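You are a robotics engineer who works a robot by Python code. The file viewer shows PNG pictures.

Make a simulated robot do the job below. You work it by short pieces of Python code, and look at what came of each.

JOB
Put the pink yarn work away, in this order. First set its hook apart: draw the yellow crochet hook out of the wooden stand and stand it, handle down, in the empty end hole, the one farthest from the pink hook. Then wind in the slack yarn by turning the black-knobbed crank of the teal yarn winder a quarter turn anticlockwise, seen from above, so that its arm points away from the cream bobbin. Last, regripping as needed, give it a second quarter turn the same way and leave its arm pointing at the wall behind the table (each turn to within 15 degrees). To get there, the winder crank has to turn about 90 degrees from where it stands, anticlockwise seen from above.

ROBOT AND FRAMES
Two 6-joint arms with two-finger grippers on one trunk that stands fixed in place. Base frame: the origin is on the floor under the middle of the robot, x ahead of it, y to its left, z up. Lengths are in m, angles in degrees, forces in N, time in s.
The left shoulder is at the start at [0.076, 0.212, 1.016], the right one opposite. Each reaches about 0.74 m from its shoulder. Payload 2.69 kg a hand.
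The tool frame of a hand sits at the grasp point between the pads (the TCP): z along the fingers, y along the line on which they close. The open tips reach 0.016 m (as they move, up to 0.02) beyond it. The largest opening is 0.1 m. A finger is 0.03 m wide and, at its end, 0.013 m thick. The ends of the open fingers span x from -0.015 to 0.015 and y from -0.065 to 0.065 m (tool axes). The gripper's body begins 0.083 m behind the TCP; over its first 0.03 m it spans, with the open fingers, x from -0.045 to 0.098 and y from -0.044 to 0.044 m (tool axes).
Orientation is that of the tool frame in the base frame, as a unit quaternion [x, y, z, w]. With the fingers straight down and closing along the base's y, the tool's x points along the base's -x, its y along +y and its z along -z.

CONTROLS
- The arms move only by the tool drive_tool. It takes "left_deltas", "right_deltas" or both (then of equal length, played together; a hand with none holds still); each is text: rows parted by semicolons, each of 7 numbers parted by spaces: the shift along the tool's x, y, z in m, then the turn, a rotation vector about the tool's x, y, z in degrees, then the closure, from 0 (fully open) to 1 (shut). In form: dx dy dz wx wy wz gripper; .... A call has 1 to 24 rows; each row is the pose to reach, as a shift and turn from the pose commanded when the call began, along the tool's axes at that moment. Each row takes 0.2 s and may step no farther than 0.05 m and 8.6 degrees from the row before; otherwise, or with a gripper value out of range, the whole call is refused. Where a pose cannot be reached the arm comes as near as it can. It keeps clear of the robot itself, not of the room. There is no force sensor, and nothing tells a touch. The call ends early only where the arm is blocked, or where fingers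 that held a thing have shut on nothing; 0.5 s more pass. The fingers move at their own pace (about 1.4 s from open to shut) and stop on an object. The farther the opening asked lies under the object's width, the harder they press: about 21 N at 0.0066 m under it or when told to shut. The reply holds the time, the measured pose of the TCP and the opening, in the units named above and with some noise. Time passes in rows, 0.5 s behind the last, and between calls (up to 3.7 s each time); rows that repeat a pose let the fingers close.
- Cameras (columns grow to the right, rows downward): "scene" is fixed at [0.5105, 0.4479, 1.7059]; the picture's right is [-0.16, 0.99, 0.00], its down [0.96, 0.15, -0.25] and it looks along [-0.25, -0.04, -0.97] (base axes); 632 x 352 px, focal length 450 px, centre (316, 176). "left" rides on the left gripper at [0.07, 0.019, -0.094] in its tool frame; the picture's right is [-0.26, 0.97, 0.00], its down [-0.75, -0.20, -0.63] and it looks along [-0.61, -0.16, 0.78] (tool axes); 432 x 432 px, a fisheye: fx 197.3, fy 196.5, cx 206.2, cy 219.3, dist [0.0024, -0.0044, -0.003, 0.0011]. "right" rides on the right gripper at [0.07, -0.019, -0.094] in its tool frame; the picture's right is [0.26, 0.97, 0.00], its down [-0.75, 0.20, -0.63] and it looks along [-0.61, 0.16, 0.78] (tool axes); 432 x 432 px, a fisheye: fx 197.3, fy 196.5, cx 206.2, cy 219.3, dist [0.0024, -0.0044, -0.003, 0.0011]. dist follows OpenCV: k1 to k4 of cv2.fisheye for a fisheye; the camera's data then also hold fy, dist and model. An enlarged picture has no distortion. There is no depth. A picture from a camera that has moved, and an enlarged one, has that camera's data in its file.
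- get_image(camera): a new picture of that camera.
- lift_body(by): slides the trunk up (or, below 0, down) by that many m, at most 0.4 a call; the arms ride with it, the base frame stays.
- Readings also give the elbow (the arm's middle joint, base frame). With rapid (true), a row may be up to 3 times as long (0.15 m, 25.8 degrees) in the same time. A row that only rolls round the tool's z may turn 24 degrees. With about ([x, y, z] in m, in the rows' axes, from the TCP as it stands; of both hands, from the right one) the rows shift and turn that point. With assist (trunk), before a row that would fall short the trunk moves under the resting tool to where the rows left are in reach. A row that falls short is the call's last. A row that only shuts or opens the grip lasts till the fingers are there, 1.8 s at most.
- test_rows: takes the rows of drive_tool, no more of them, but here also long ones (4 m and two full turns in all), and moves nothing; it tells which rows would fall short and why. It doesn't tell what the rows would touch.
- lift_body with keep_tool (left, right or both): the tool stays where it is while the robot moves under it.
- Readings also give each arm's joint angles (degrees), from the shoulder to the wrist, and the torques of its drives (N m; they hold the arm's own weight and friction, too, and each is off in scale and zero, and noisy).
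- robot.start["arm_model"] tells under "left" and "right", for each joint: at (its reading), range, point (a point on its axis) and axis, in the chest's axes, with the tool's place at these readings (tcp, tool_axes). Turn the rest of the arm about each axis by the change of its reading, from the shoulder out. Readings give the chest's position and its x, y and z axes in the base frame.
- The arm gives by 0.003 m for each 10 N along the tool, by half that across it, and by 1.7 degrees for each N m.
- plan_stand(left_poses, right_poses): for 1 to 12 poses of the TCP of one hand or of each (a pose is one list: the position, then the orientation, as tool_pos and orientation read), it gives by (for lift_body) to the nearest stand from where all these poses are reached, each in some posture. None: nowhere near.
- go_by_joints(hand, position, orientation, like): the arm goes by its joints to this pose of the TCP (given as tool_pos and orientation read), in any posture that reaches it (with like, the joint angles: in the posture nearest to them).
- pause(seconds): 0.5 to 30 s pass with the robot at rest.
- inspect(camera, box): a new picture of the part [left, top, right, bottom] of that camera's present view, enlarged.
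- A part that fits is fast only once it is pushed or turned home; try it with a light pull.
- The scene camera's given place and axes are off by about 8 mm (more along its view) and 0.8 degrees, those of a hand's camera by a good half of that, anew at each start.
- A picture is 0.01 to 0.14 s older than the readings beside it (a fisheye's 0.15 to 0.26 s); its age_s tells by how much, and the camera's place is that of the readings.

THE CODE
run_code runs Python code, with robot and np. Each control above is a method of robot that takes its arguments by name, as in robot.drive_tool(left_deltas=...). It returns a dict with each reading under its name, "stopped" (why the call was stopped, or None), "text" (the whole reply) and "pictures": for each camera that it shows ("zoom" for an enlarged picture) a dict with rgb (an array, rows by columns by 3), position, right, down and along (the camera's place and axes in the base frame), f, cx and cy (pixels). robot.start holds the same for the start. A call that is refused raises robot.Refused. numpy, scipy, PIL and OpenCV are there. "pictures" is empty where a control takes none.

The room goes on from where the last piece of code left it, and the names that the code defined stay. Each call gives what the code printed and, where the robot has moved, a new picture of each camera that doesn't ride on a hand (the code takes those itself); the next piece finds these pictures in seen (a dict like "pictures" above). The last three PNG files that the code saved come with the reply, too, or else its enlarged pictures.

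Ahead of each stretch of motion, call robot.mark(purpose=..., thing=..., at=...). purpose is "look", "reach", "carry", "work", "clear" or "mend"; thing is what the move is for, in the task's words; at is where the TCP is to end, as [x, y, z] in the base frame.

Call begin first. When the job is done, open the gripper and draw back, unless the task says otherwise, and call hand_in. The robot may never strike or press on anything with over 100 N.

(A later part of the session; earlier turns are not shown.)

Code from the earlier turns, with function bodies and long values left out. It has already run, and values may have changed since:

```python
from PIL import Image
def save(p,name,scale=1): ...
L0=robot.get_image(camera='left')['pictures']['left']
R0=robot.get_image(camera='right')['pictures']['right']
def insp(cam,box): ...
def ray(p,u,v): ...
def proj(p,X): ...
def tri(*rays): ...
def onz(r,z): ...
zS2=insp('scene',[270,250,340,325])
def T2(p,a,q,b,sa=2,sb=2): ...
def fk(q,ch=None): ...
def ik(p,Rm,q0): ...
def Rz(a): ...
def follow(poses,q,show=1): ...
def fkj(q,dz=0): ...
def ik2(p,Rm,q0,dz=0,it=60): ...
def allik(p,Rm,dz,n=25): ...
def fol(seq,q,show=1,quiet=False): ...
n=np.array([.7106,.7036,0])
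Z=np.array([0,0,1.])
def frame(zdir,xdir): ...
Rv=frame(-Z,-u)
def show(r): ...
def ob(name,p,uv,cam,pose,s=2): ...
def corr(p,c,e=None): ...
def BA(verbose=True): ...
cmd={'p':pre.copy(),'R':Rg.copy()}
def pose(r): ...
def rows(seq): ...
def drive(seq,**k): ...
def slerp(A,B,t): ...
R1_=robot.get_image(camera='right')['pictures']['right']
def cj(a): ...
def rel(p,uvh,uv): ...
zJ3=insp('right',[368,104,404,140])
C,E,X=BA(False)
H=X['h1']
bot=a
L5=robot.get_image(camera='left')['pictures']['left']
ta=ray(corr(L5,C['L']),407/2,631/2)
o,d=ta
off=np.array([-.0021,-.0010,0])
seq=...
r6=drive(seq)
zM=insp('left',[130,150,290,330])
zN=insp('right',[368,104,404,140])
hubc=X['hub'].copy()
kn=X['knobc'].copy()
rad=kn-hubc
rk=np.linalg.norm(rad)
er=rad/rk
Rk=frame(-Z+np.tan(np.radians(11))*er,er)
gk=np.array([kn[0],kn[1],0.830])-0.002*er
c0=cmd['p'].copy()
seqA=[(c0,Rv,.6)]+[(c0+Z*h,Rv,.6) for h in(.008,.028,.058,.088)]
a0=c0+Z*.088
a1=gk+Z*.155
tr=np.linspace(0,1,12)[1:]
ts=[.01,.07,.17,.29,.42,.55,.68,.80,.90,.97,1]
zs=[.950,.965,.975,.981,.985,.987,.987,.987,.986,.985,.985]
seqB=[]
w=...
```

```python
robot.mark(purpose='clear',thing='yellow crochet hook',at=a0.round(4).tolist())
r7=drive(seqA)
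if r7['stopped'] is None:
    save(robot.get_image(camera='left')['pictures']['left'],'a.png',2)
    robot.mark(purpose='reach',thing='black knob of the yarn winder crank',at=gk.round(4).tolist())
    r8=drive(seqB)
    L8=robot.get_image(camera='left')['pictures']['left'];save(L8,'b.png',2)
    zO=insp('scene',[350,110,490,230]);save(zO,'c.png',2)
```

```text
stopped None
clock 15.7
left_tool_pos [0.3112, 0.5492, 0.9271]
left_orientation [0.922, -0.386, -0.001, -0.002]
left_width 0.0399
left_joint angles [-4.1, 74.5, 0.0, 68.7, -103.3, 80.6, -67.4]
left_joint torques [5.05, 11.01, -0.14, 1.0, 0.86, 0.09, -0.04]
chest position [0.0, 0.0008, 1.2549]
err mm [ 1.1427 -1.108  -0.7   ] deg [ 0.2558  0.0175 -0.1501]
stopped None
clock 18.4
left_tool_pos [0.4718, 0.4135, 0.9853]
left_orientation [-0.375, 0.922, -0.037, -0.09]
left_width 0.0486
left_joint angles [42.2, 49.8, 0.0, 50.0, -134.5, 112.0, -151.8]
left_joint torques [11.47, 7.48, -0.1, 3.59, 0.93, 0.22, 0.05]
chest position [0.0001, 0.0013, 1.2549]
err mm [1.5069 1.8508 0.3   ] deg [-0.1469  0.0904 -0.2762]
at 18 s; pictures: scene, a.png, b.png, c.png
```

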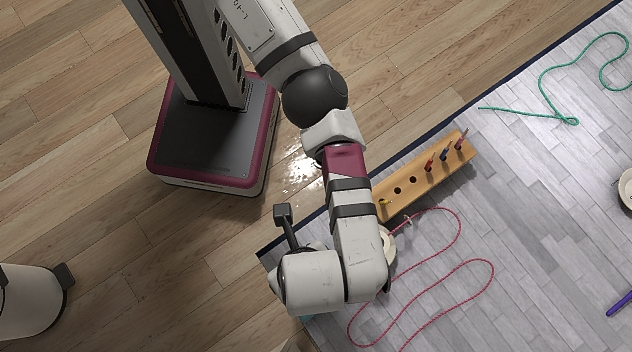

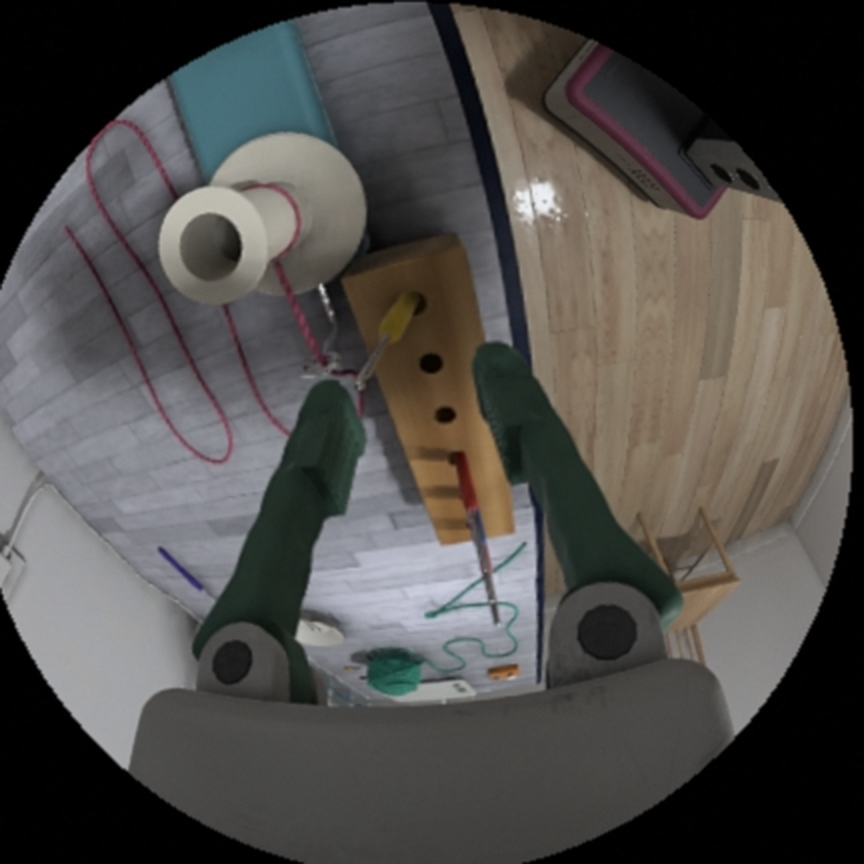

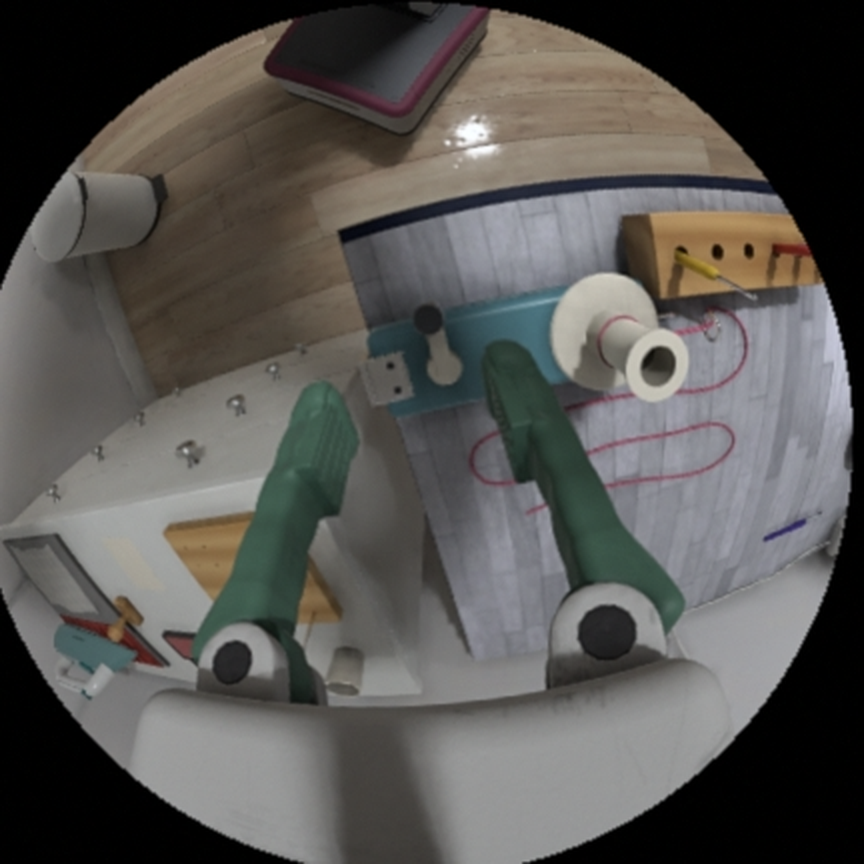

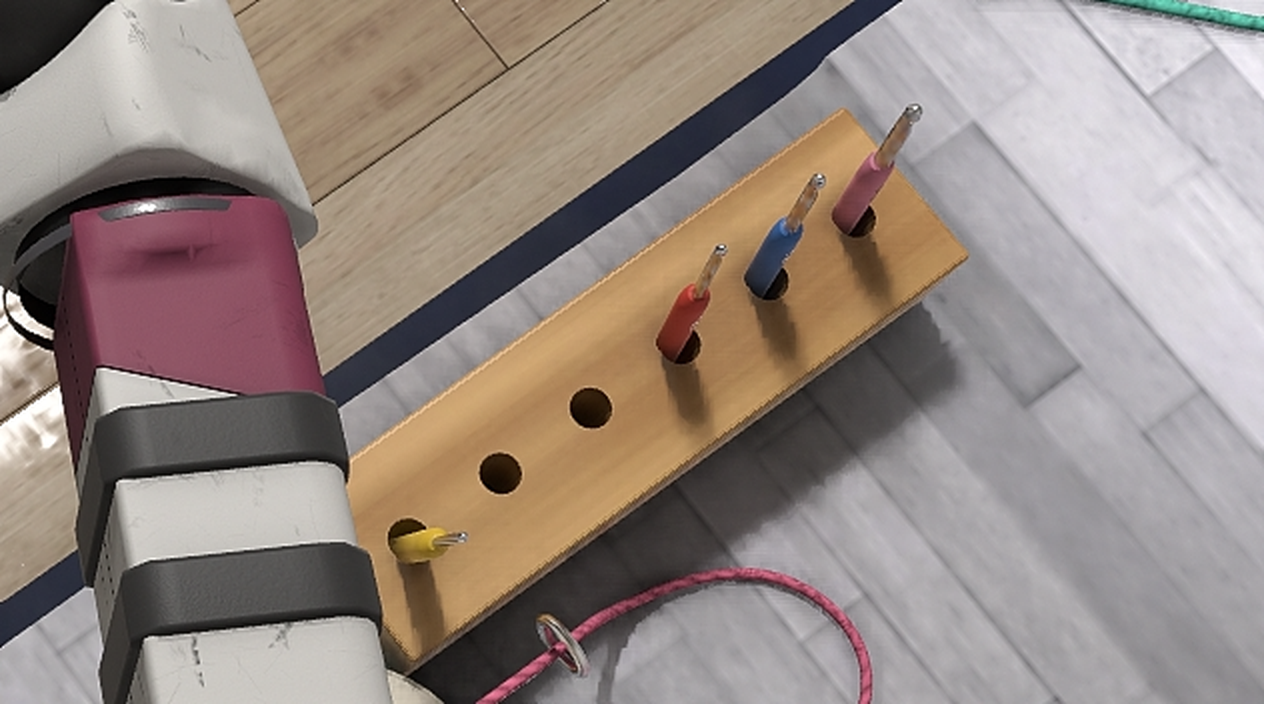

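```python
zP=insp('left',[160,105,270,215]);save(zP,'a.png',2)
for k in('hub','knobc','screw1','screw2','mat','tablecorner'):print(k,proj(corr(zP,C['L']),X[k])*2)
print('dresser',tri(ray(R0,668/2,460/2),ray(L0,556/2,531/2),ray(R1_,601/2,364/2)))
```

```text
hub [459.8787 664.0448]
knobc [406.8162 491.3326]
screw1 [277.9802 654.4815]
screw2 [303.804  737.1868]
mat [ 96.1955 189.395 ]
tablecorner [ 75.0926 126.1484]
dresser (array([0.65  , 0.3838, 0.7887]), [0.0045, 0.0053, 0.0011])
at 18 s; pictures: a.png
```

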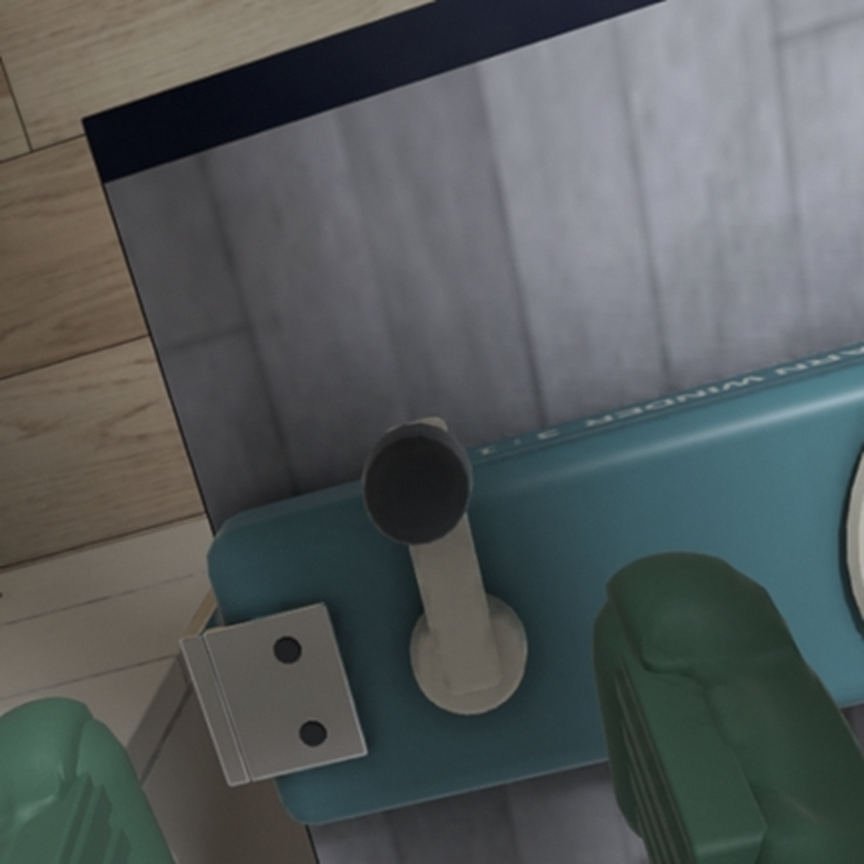

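```python
r9=robot.lift_body(by=-0.12);show(r9)
cmd['p']=cmd['p']-Z*.12
print(pose(r9)[0]-cmd['p'])
L9=robot.get_image(camera='left')['pictures']['left'];save(L9,'a.png',2)
zQ=insp('left',[125,100,295,270]);save(zQ,'b.png',2)
for k in('hub','knobc','screw1','screw2','mat','tablecorner'):print(k,proj(corr(zQ,C['L']),X[k])*2)
```

```text
stopped None
clock 20.4
left_tool_pos [0.4717, 0.414, 0.8656]
left_orientation [-0.376, 0.922, -0.036, -0.089]
left_width 0.0486
left_joint angles [42.2, 49.9, 0.0, 50.0, -134.4, 112.0, -151.8]
left_joint torques [10.9, 7.42, -0.07, 3.23, 0.92, 0.11, -0.01]
chest position [-0.0004, 0.0004, 1.1354]
[0.0014 0.0024 0.0006]
hub [480.4435 636.8912]
knobc [427.4064 511.5394]
screw1 [309.8553 622.4216]
screw2 [335.7588 692.0484]
mat [135.1275 186.9048]
tablecorner [111.7893 126.1943]
at 20 s; pictures: scene, a.png, b.png
```

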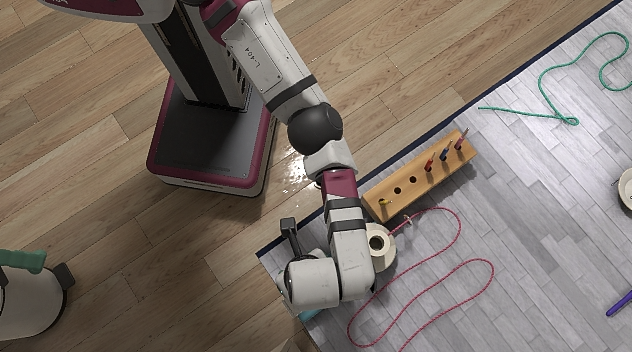

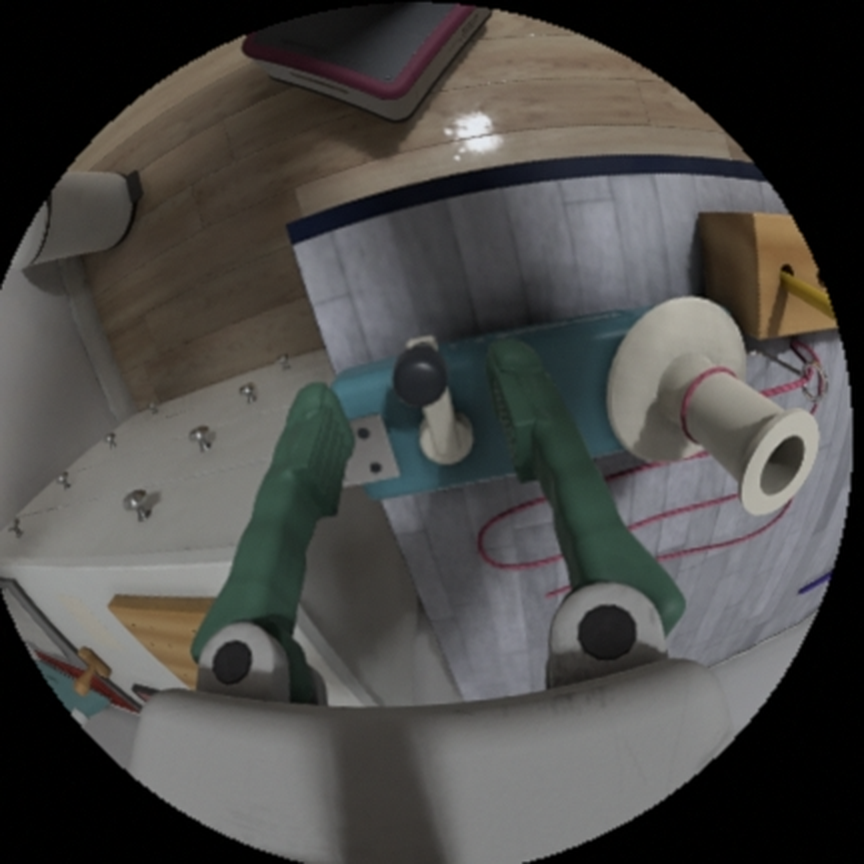

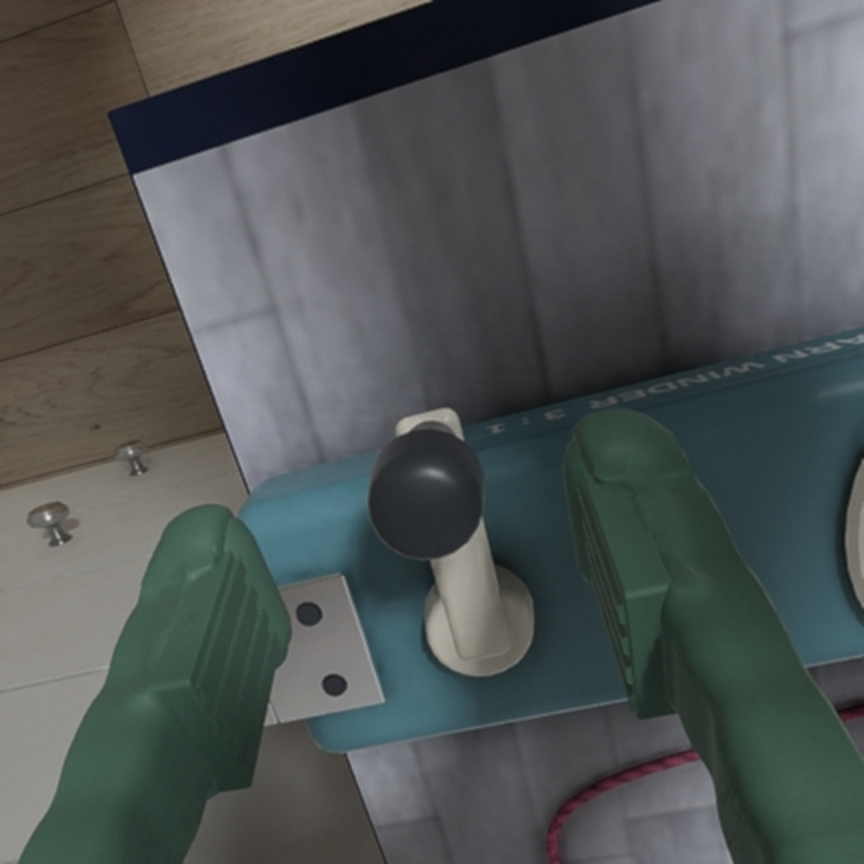

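```python
for k,uv in {'screw1':(308.5,613.5),'screw2':(334,684.5),'mat':(132,175),'tablecorner':(108,113),'hub':(480,626),'knobc':(426,500)}.items(): ob(k,zQ,uv,'L','l9')
ob('h1',L9,(787,273),'L','l9');ob('bob',L9,(782,464),'L','l9')
C,E,X=BA();print(E['l9'])
cq=corr(zQ,C['L']);p9,R9=pose(r9)
print('camera in tool',R9.T@(zQ['position']-p9))
for k,uv in (('hub',(480,626)),('knobc',(426,500))):
    a=onz(ray(cq,uv[0]/2,uv[1]/2),X[k][2]);print(k,a,a-p9)
print('knob base',onz(ray(cq,432/2,440/2),0.797))
print(fkj(np.array(r9['left_joint angles']),.12)[0],cmd['p'])
```

```text
S [-0.9942  1.8421  3.8924] [ 0.1952 -0.0335 -0.2423]
L [-0.447   2.9429 -0.3347] [ 0.4817 -0.244  -0.215 ]
R [ 0.0225  0.4777 -0.8069] [ 0.2057 -0.262  -0.0451]
bob [0.4044 0.5425 0.8749] [0.7 0.7 1.8]
btip [0.1967 0.6539 0.9027] [0.9 0.9 2. ]
c1 [0.1772 0.7353 0.8037] [1.  1.1 1.9]
c2 [0.1276 0.6866 0.8036] [1. 1. 2.]
c3 [0.3041 0.5087 0.8037] [0.5 0.5 1.9]
corner [0.3048 0.5094 0.7542] [0.6 0.6 2.5]
h1 [0.3114 0.5508 0.8042] [0.5 0.5 1.8]
h2 [0.2831 0.5794 0.8042] [0.6 0.6 1.8]
h3 [0.2548 0.6077 0.8042] [0.6 0.6 1.8]
h4 [0.2263 0.6361 0.8043] [0.7 0.8 1.8]
h5 [0.198  0.6647 0.8043] [0.8 0.9 1.8]
hub [0.502  0.4441 0.7944] [0.7 0.8 1.9]
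knobc [0.4676 0.4102 0.8339] [0.6 0.7 1.8]
mat [0.4596 0.3184 0.7494] [0.7 0.8 2. ]
rtip [0.225  0.6254 0.9037] [0.7 0.7 1.8]
rtop [0.2251 0.6293 0.858 ] [0.7 0.7 1.8]
screw1 [0.524  0.4062 0.7888] [0.8 0.9 1.9]
screw2 [0.5396 0.4217 0.7887] [0.8 0.9 2. ]
tablecorner [0.4503 0.3087 0.7492] [0.7 0.8 2. ]
ytip [0.2531 0.5972 0.9032] [0.6 0.6 1.7]
ytop [0.2531 0.6012 0.8576] [0.7 0.7 1.9]
rms 0.4078022512528042 [('ytip', 'l0', [-1.2, 0.1]), ('h1', 'l9', [-0.3, 1.3])]
[ 0.0001  0.0004  0.0001 -0.0011  0.      0.0007]
camera in tool [ 0.0728  0.0176 -0.0928]
hub [0.5011 0.4436 0.7944] [ 0.0294  0.0296 -0.0712]
knobc [0.4673 0.4099 0.8339] [-0.0044 -0.0041 -0.0317]
knob base [0.4664 0.4094 0.797 ]
[0.4716 0.4143 0.8659] [0.4703 0.4116 0.865 ]
at 20 s; pictures: none, as the robot has not moved
```

```python
hubc=np.array([.5016,.4438,0]);gk=np.array([.4680,.4104,.832])
c0=cmd['p'].copy()
seq=[(c0+(gk-c0)*t,Rk,c) for t,c in zip([.25,.62,.9,1],[.54,.57,.6,.63])]+[(gk,Rk,1)]
r10=drive(seq)
L10=robot.get_image(camera='left')['pictures']['left'];save(L10,'a.png',2)
zR=insp('left',[140,140,290,290]);save(zR,'b.png',2)
R2_=robot.get_image(camera='right')['pictures']['right'];c=proj(R2_,[.49,.43,.82]);print(c)
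zT=insp('right',[int(c[0])-30,int(c[1])-30,int(c[0])+30,int(c[1])+30]);save(zT,'c.png',2)
```

```text
stopped None
clock 22.6
left_tool_pos [0.4689, 0.4118, 0.8307]
left_orientation [-0.377, 0.921, -0.036, -0.09]
left_width 0.0194
left_joint angles [39.9, 47.8, 0.0, 47.8, -135.7, 107.6, -153.1]
left_joint torques [11.36, 7.64, -0.13, 3.34, 1.02, 0.15, 0.0]
chest position [0.0001, 0.0006, 1.1354]
err mm [ 0.9  1.4 -1.3] deg [-0.0252  0.1521 -0.032 ]
[360.1737 166.4247]
at 23 s; pictures: scene, a.png, b.png, c.png
```

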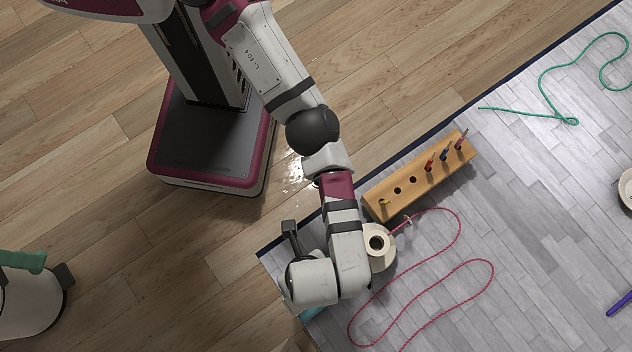

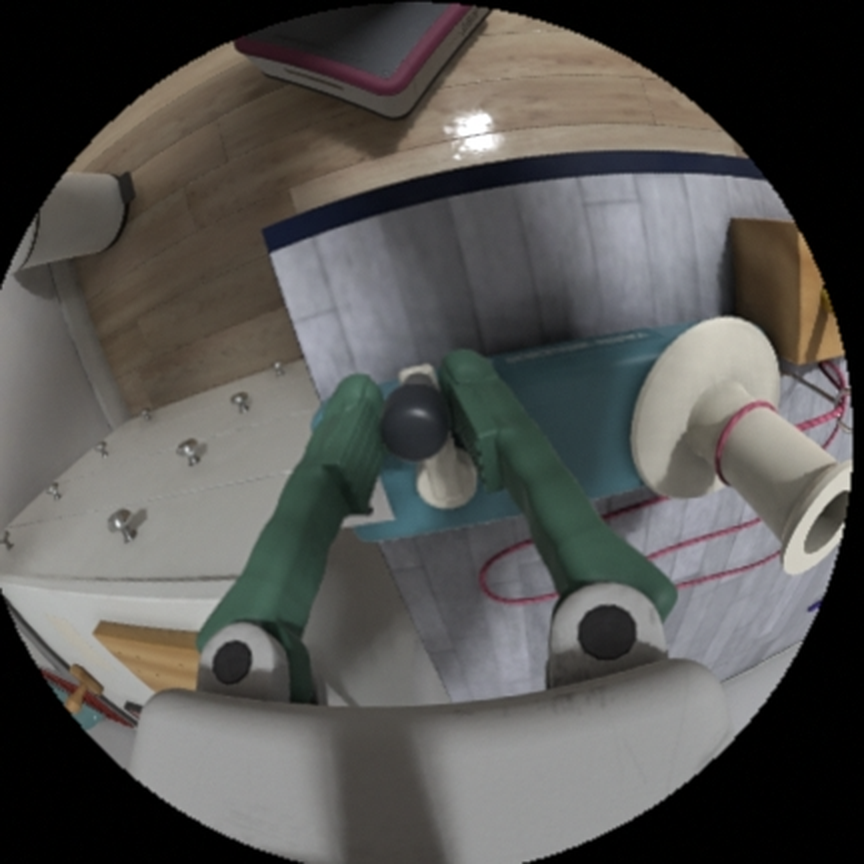

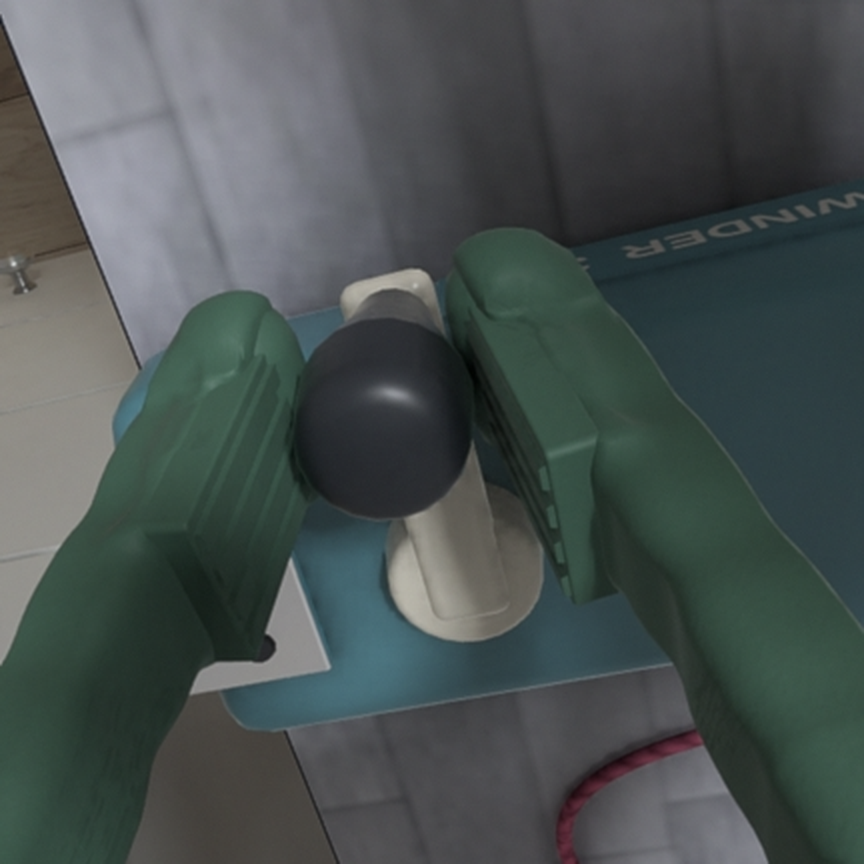

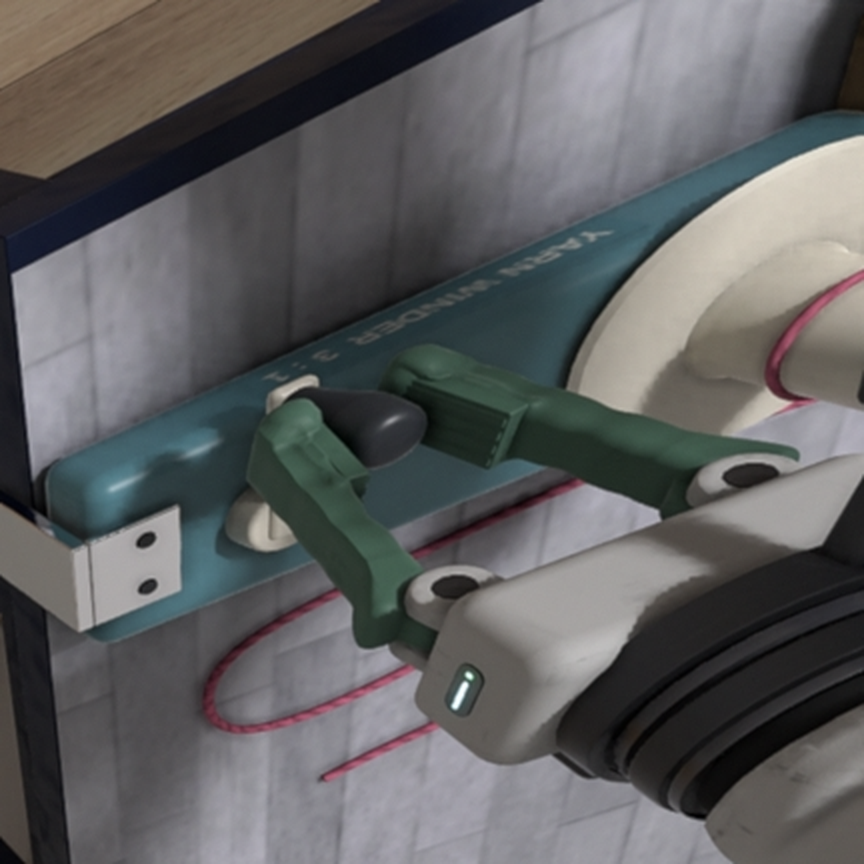

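```python
cen=hubc+np.array([-.0005,-.0007,0])
def arc(a,cen=cen): return (cen+Rz(a)@(gk-cen),Rz(a)@Rk,1)
steps=np.array([2,4,6,7,7.5,7.5,7.5,7.5,7.5,7.5,7.5,7,5.5,4,2]);ang=np.cumsum(steps)*90/steps.sum()
seq=[arc(a) for a in ang]
t=robot.test_rows(left_deltas=rows(seq))['text'];print(t)
if 'every row is in reach' in t:
    robot.mark(purpose='work',thing='yarn winder crank, first quarter turn anticlockwise',at=seq[-1][0].round(4).tolist())
    r11=drive(seq)
    L11=robot.get_image(camera='left')['pictures']['left'];save(L11,'a.png',2)
    zU=insp('left',[140,140,290,290]);save(zU,'b.png',2)
    zV=insp('right',[325,140,395,210]);save(zV,'c.png',2)
```

```text
every row is in reach
stopped None
clock 26.0
left_tool_pos [0.5357, 0.4134, 0.8318]
left_orientation [0.919, -0.383, 0.086, 0.039]
left_width 0.0194
left_joint angles [43.0, 46.4, 0.0, 41.9, -133.0, 90.8, -65.6]
left_joint torques [12.67, 7.35, -0.05, 4.54, 1.81, 0.0, 0.06]
chest position [0.0005, -0.0009, 1.1349]
err mm [ 1.9  3.4 -0.2] deg [-0.1135  0.3554  0.1737]
at 27 s; pictures: scene, a.png, b.png, c.png
```

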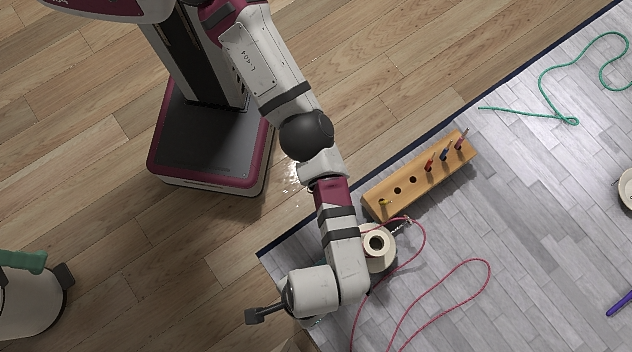

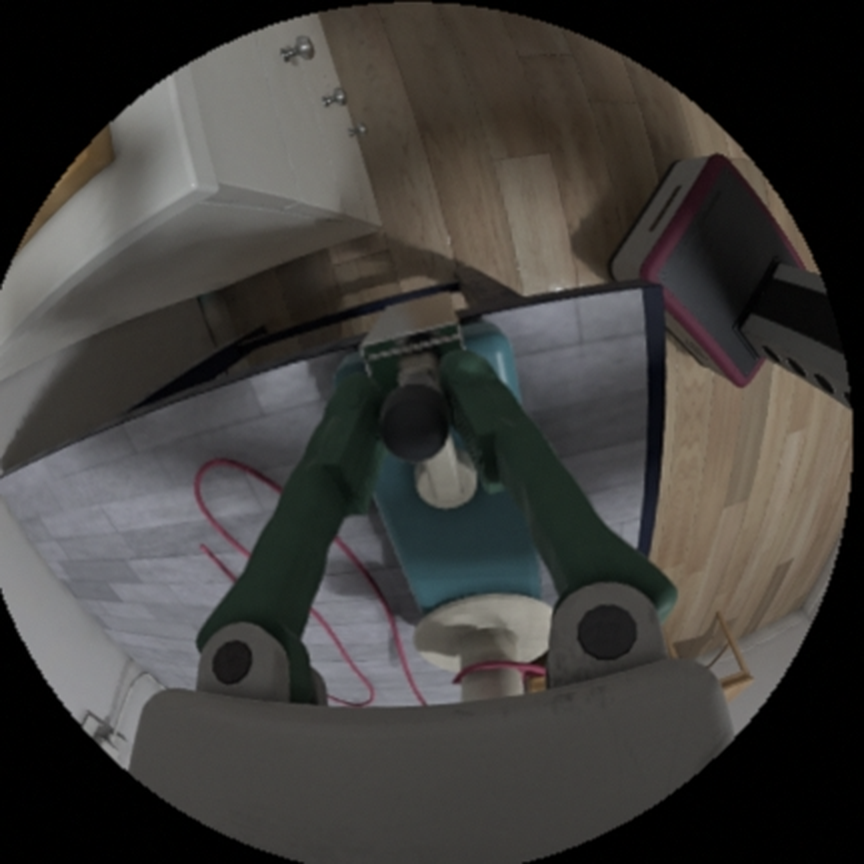

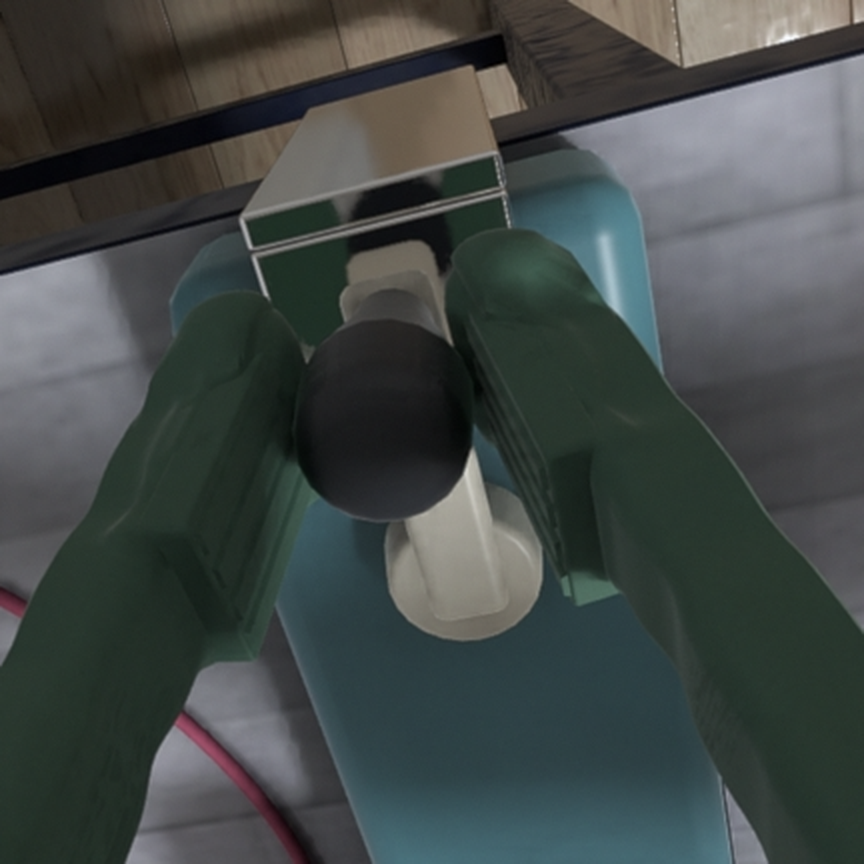

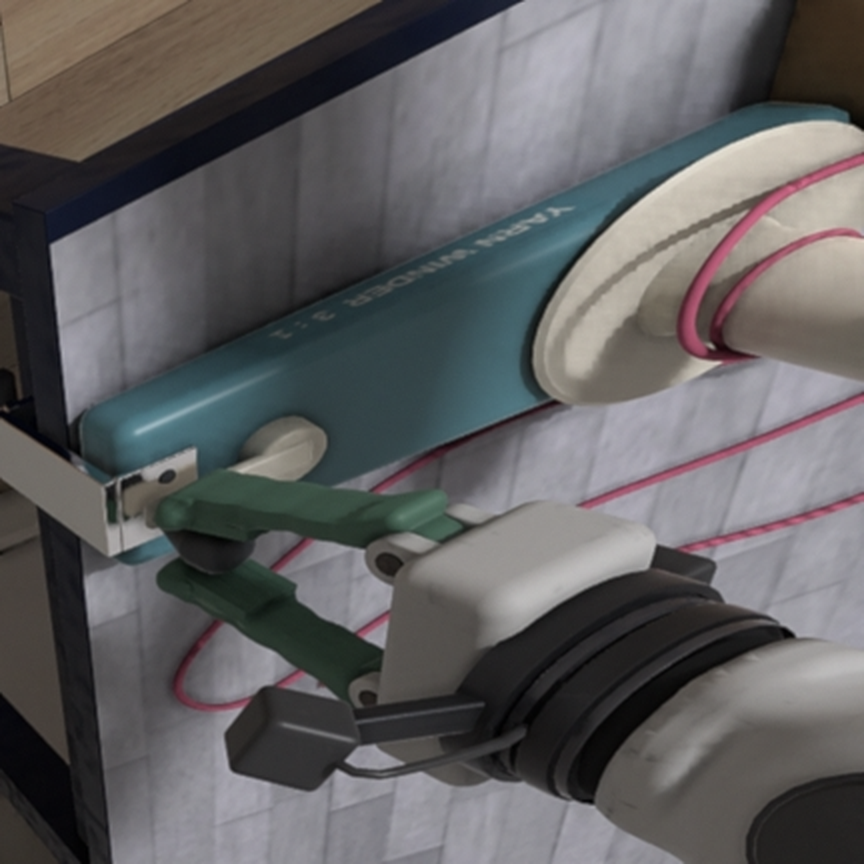

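```python
r12=robot.pause(seconds=0.5);show(r12)
zW=insp('scene',[330,170,500,300]);save(zW,'a.png',2)
sh=np.array([.0006,.0010,0])
seq=[(arc(90+a)[0]+sh*min(1,a/30),arc(90+a)[1],1) for a in ang]
print(robot.test_rows(left_deltas=rows(seq))['text'])
```

```text
stopped None
clock 27.2
left_tool_pos [0.5357, 0.4133, 0.8318]
left_orientation [0.918, -0.385, 0.087, 0.038]
left_width 0.0194
left_joint angles [43.0, 46.5, 0.0, 42.0, -133.0, 90.9, -65.7]
left_joint torques [13.26, 6.81, -0.1, 4.42, 1.83, -0.17, 0.0]
chest position [0.0006, -0.0007, 1.1349]
every row is in reach
at 27 s; pictures: scene, a.png
```

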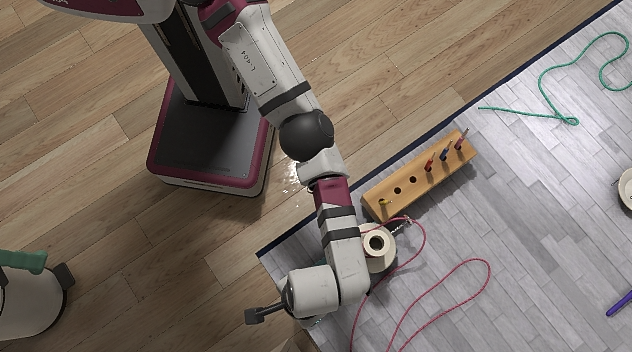

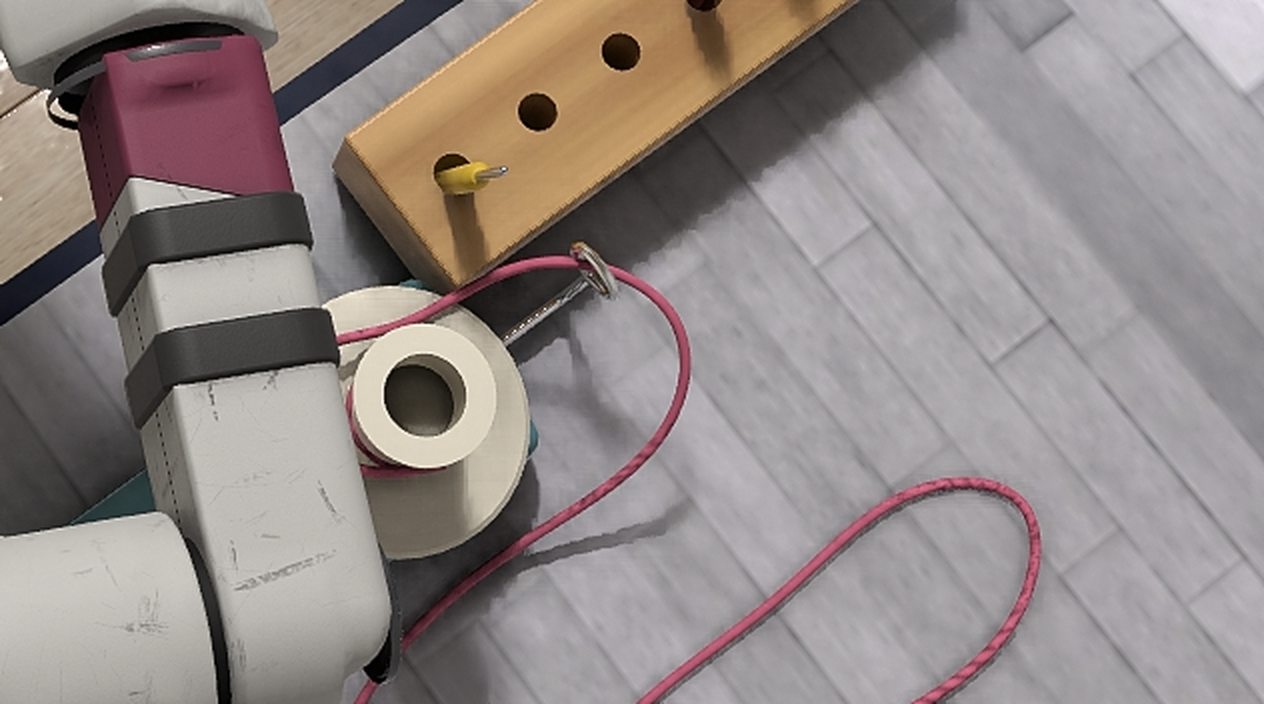

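```python
robot.mark(purpose='work',thing='yarn winder crank, second quarter turn anticlockwise',at=seq[-1][0].round(4).tolist())
r13=drive(seq)
L13=robot.get_image(camera='left')['pictures']['left'];save(L13,'a.png',2)
zU2=insp('left',[140,140,290,290]);save(zU2,'b.png',2)
zV2=insp('right',[325,140,395,210]);save(zV2,'c.png',2)
```

```text
stopped None
clock 30.4
left_tool_pos [0.5341, 0.4789, 0.8317]
left_orientation [0.922, 0.375, 0.087, -0.037]
left_width 0.0194
left_joint angles [43.8, 48.3, 0.0, 41.6, -146.4, 86.5, 22.4]
left_joint torques [14.0, 8.11, 0.0, 4.36, 1.14, -0.63, 0.12]
chest position [0.0005, -0.0008, 1.1349]
err mm [-0.7  2.1 -0.3] deg [ 0.0172  0.2263 -0.2637]
at 30 s; pictures: scene, a.png, b.png, c.png
```

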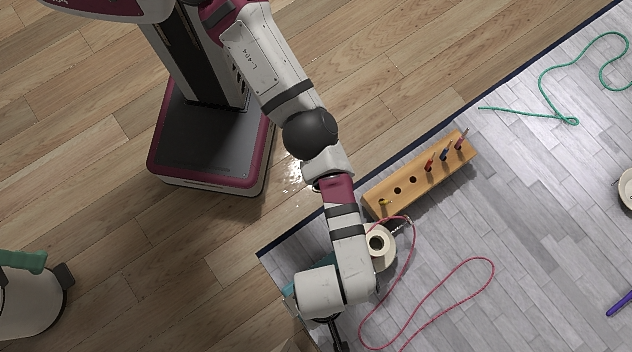

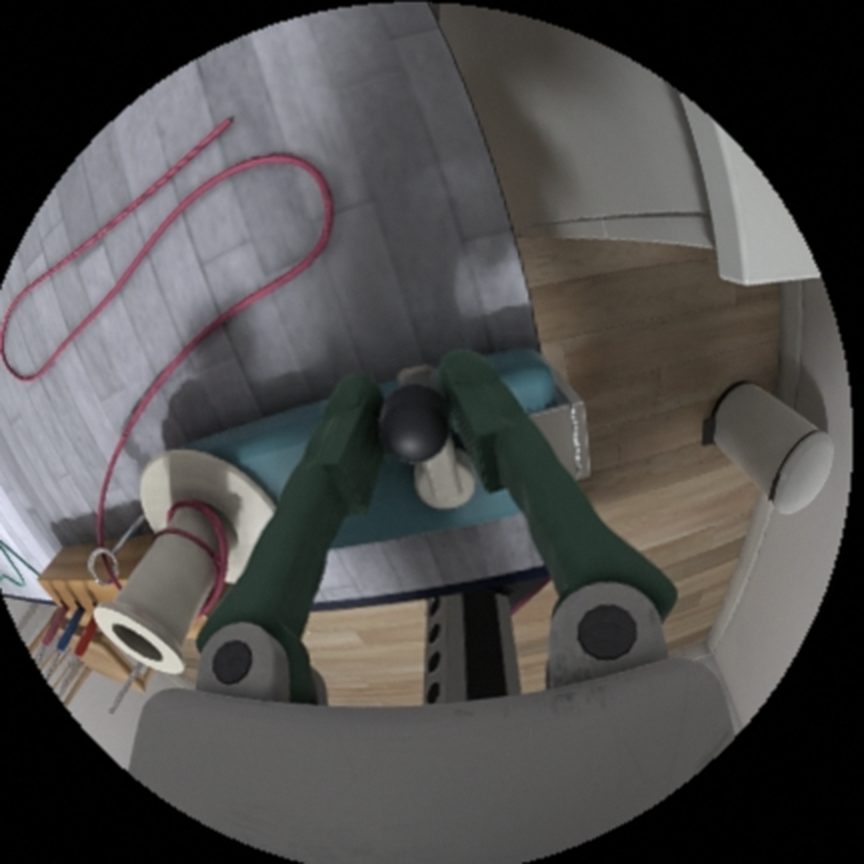

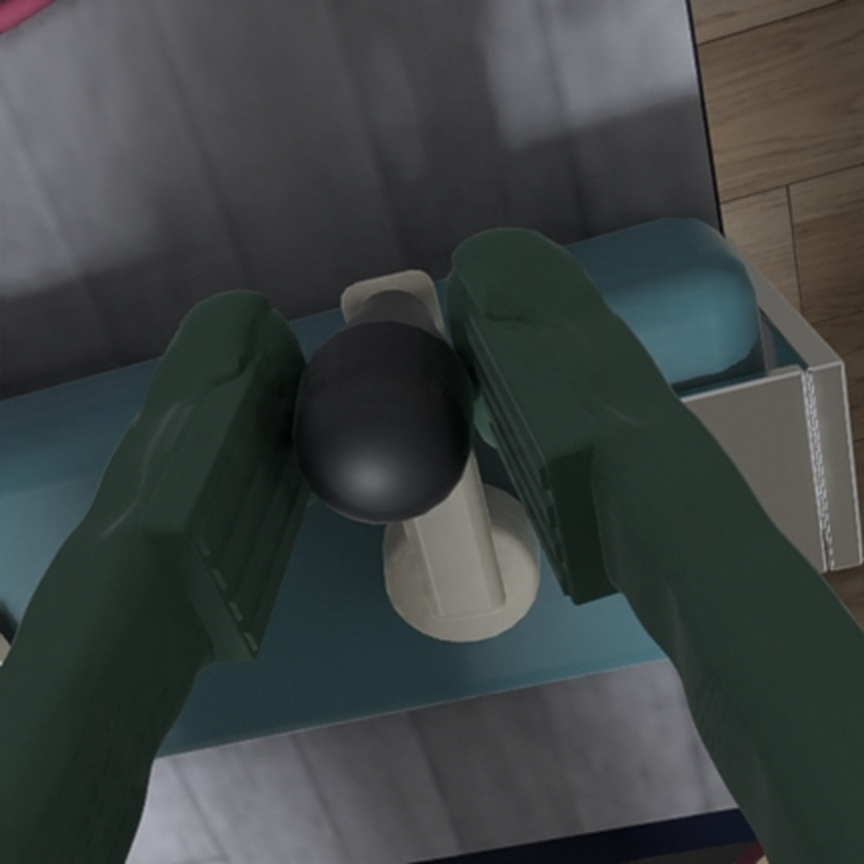

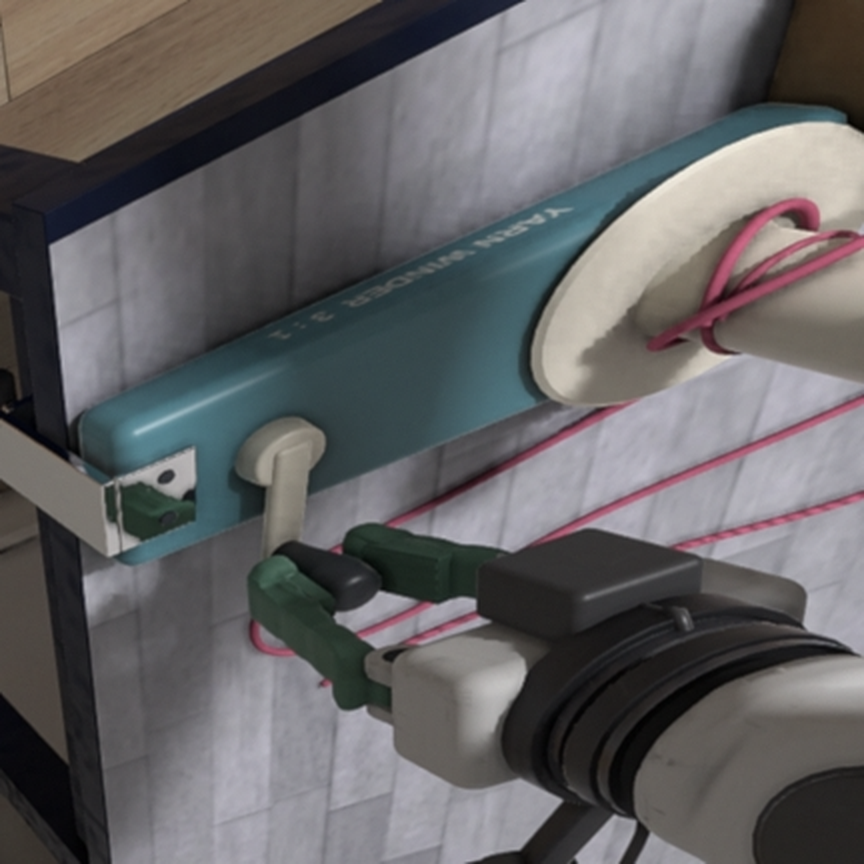

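```python
c0=cmd['p'].copy();Re=cmd['R'].copy()
seq=[(c0,Re,.5)]+[(c0+Z*h-n*b,Re,c) for h,b,c in zip([.008,.028,.056,.085,.108,.121,.125],[.001,.005,.012,.025,.042,.055,.06],[.4,.26,.12,0,0,0,0])]
t=robot.test_rows(left_deltas=rows(seq))['text'];print(t)
if 'every row is in reach' in t:
    robot.mark(purpose='clear',thing='yarn winder crank',at=seq[-1][0].round(4).tolist())
    r14=drive(seq)
    zX=insp('right',[325,140,395,210]);save(zX,'a.png',2)
    zY=insp('scene',[350,110,490,230]);save(zY,'b.png',2)
    L14=robot.get_image(camera='left')['pictures']['left'];save(L14,'c.png',2)
```

```text
every row is in reach
stopped None
clock 33.3
left_tool_pos [0.4913, 0.4355, 0.9575]
left_orientation [0.922, 0.376, 0.088, -0.036]
left_width 0.0996
left_joint angles [41.8, 58.0, 0.0, 73.4, -134.6, 112.4, 38.3]
left_joint torques [11.15, 7.53, -0.15, 2.88, 0.6, -0.06, 0.06]
chest position [0.0007, -0.0014, 1.1349]
err mm [-0.864  0.916  0.5  ] deg [-0.0552  0.0733 -0.1724]
at 33 s; pictures: scene, a.png, b.png, c.png
```

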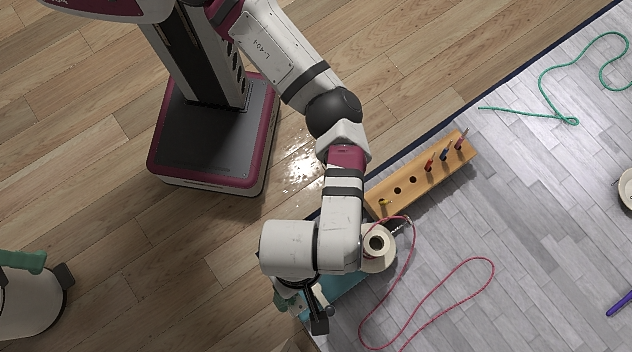

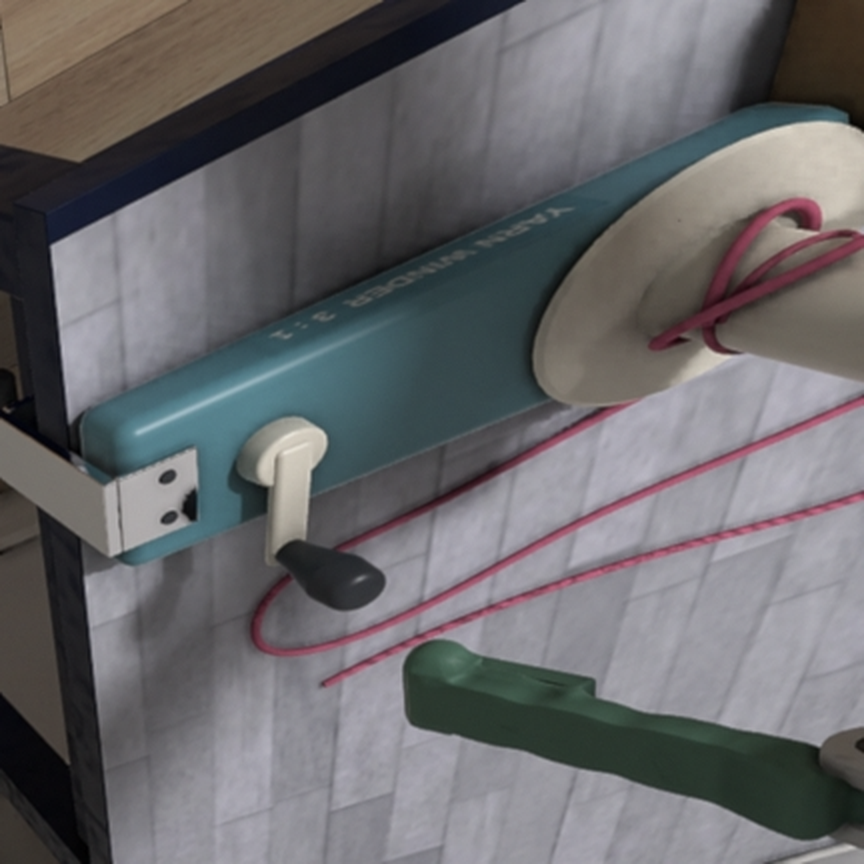

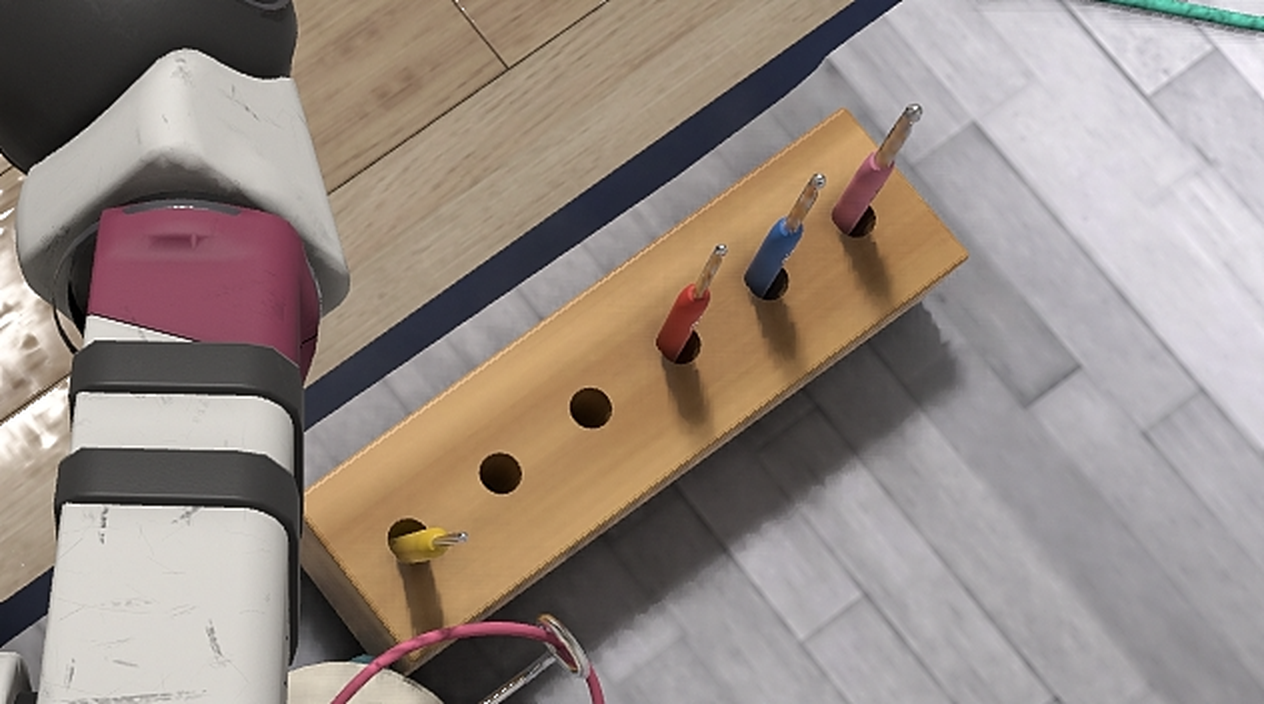

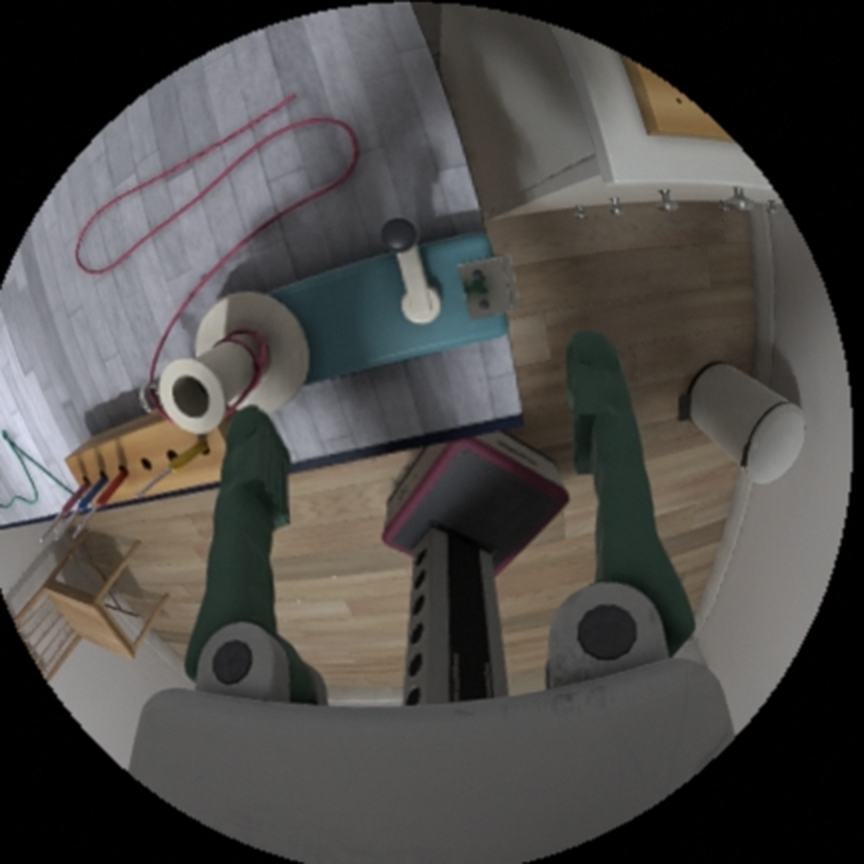

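```python
cx=corr(zX,C['R']);cl=corr(L14,C['L'])
for p,hh,kk in((cx,(290,451),(348,578)),(cl,(421,304),(399,235))):
    a=onz(ray(p,hh[0]/2,hh[1]/2),X['hub'][2]);b=onz(ray(p,kk[0]/2,kk[1]/2),X['knobc'][2]);d=b-a
    print('arm heading',np.degrees(np.arctan2(d[1],d[0])),'(wall 44.7, start 224.6) r',np.hypot(*d[:2]))
print('yellow tip',tri(ray(corr(zY,C['S']),461/2,538/2),ray(cl,139/2,495/2)),'was',X['ytip'],'hole',X['h1'])
```

```text
arm heading 40.145970212140064 (wall 44.7, start 224.6) r 0.04389402070054123
arm heading 43.25048603361202 (wall 44.7, start 224.6) r 0.0476545909235813
yellow tip (array([0.3297, 0.5546, 0.9015]), [0.001, 0.001]) was [0.2531 0.5972 0.9032] hole [0.3114 0.5508 0.8042]
at 33 s; pictures: none, as the robot has not moved
```

Request:
hand_in()

```text
Handed in.
```

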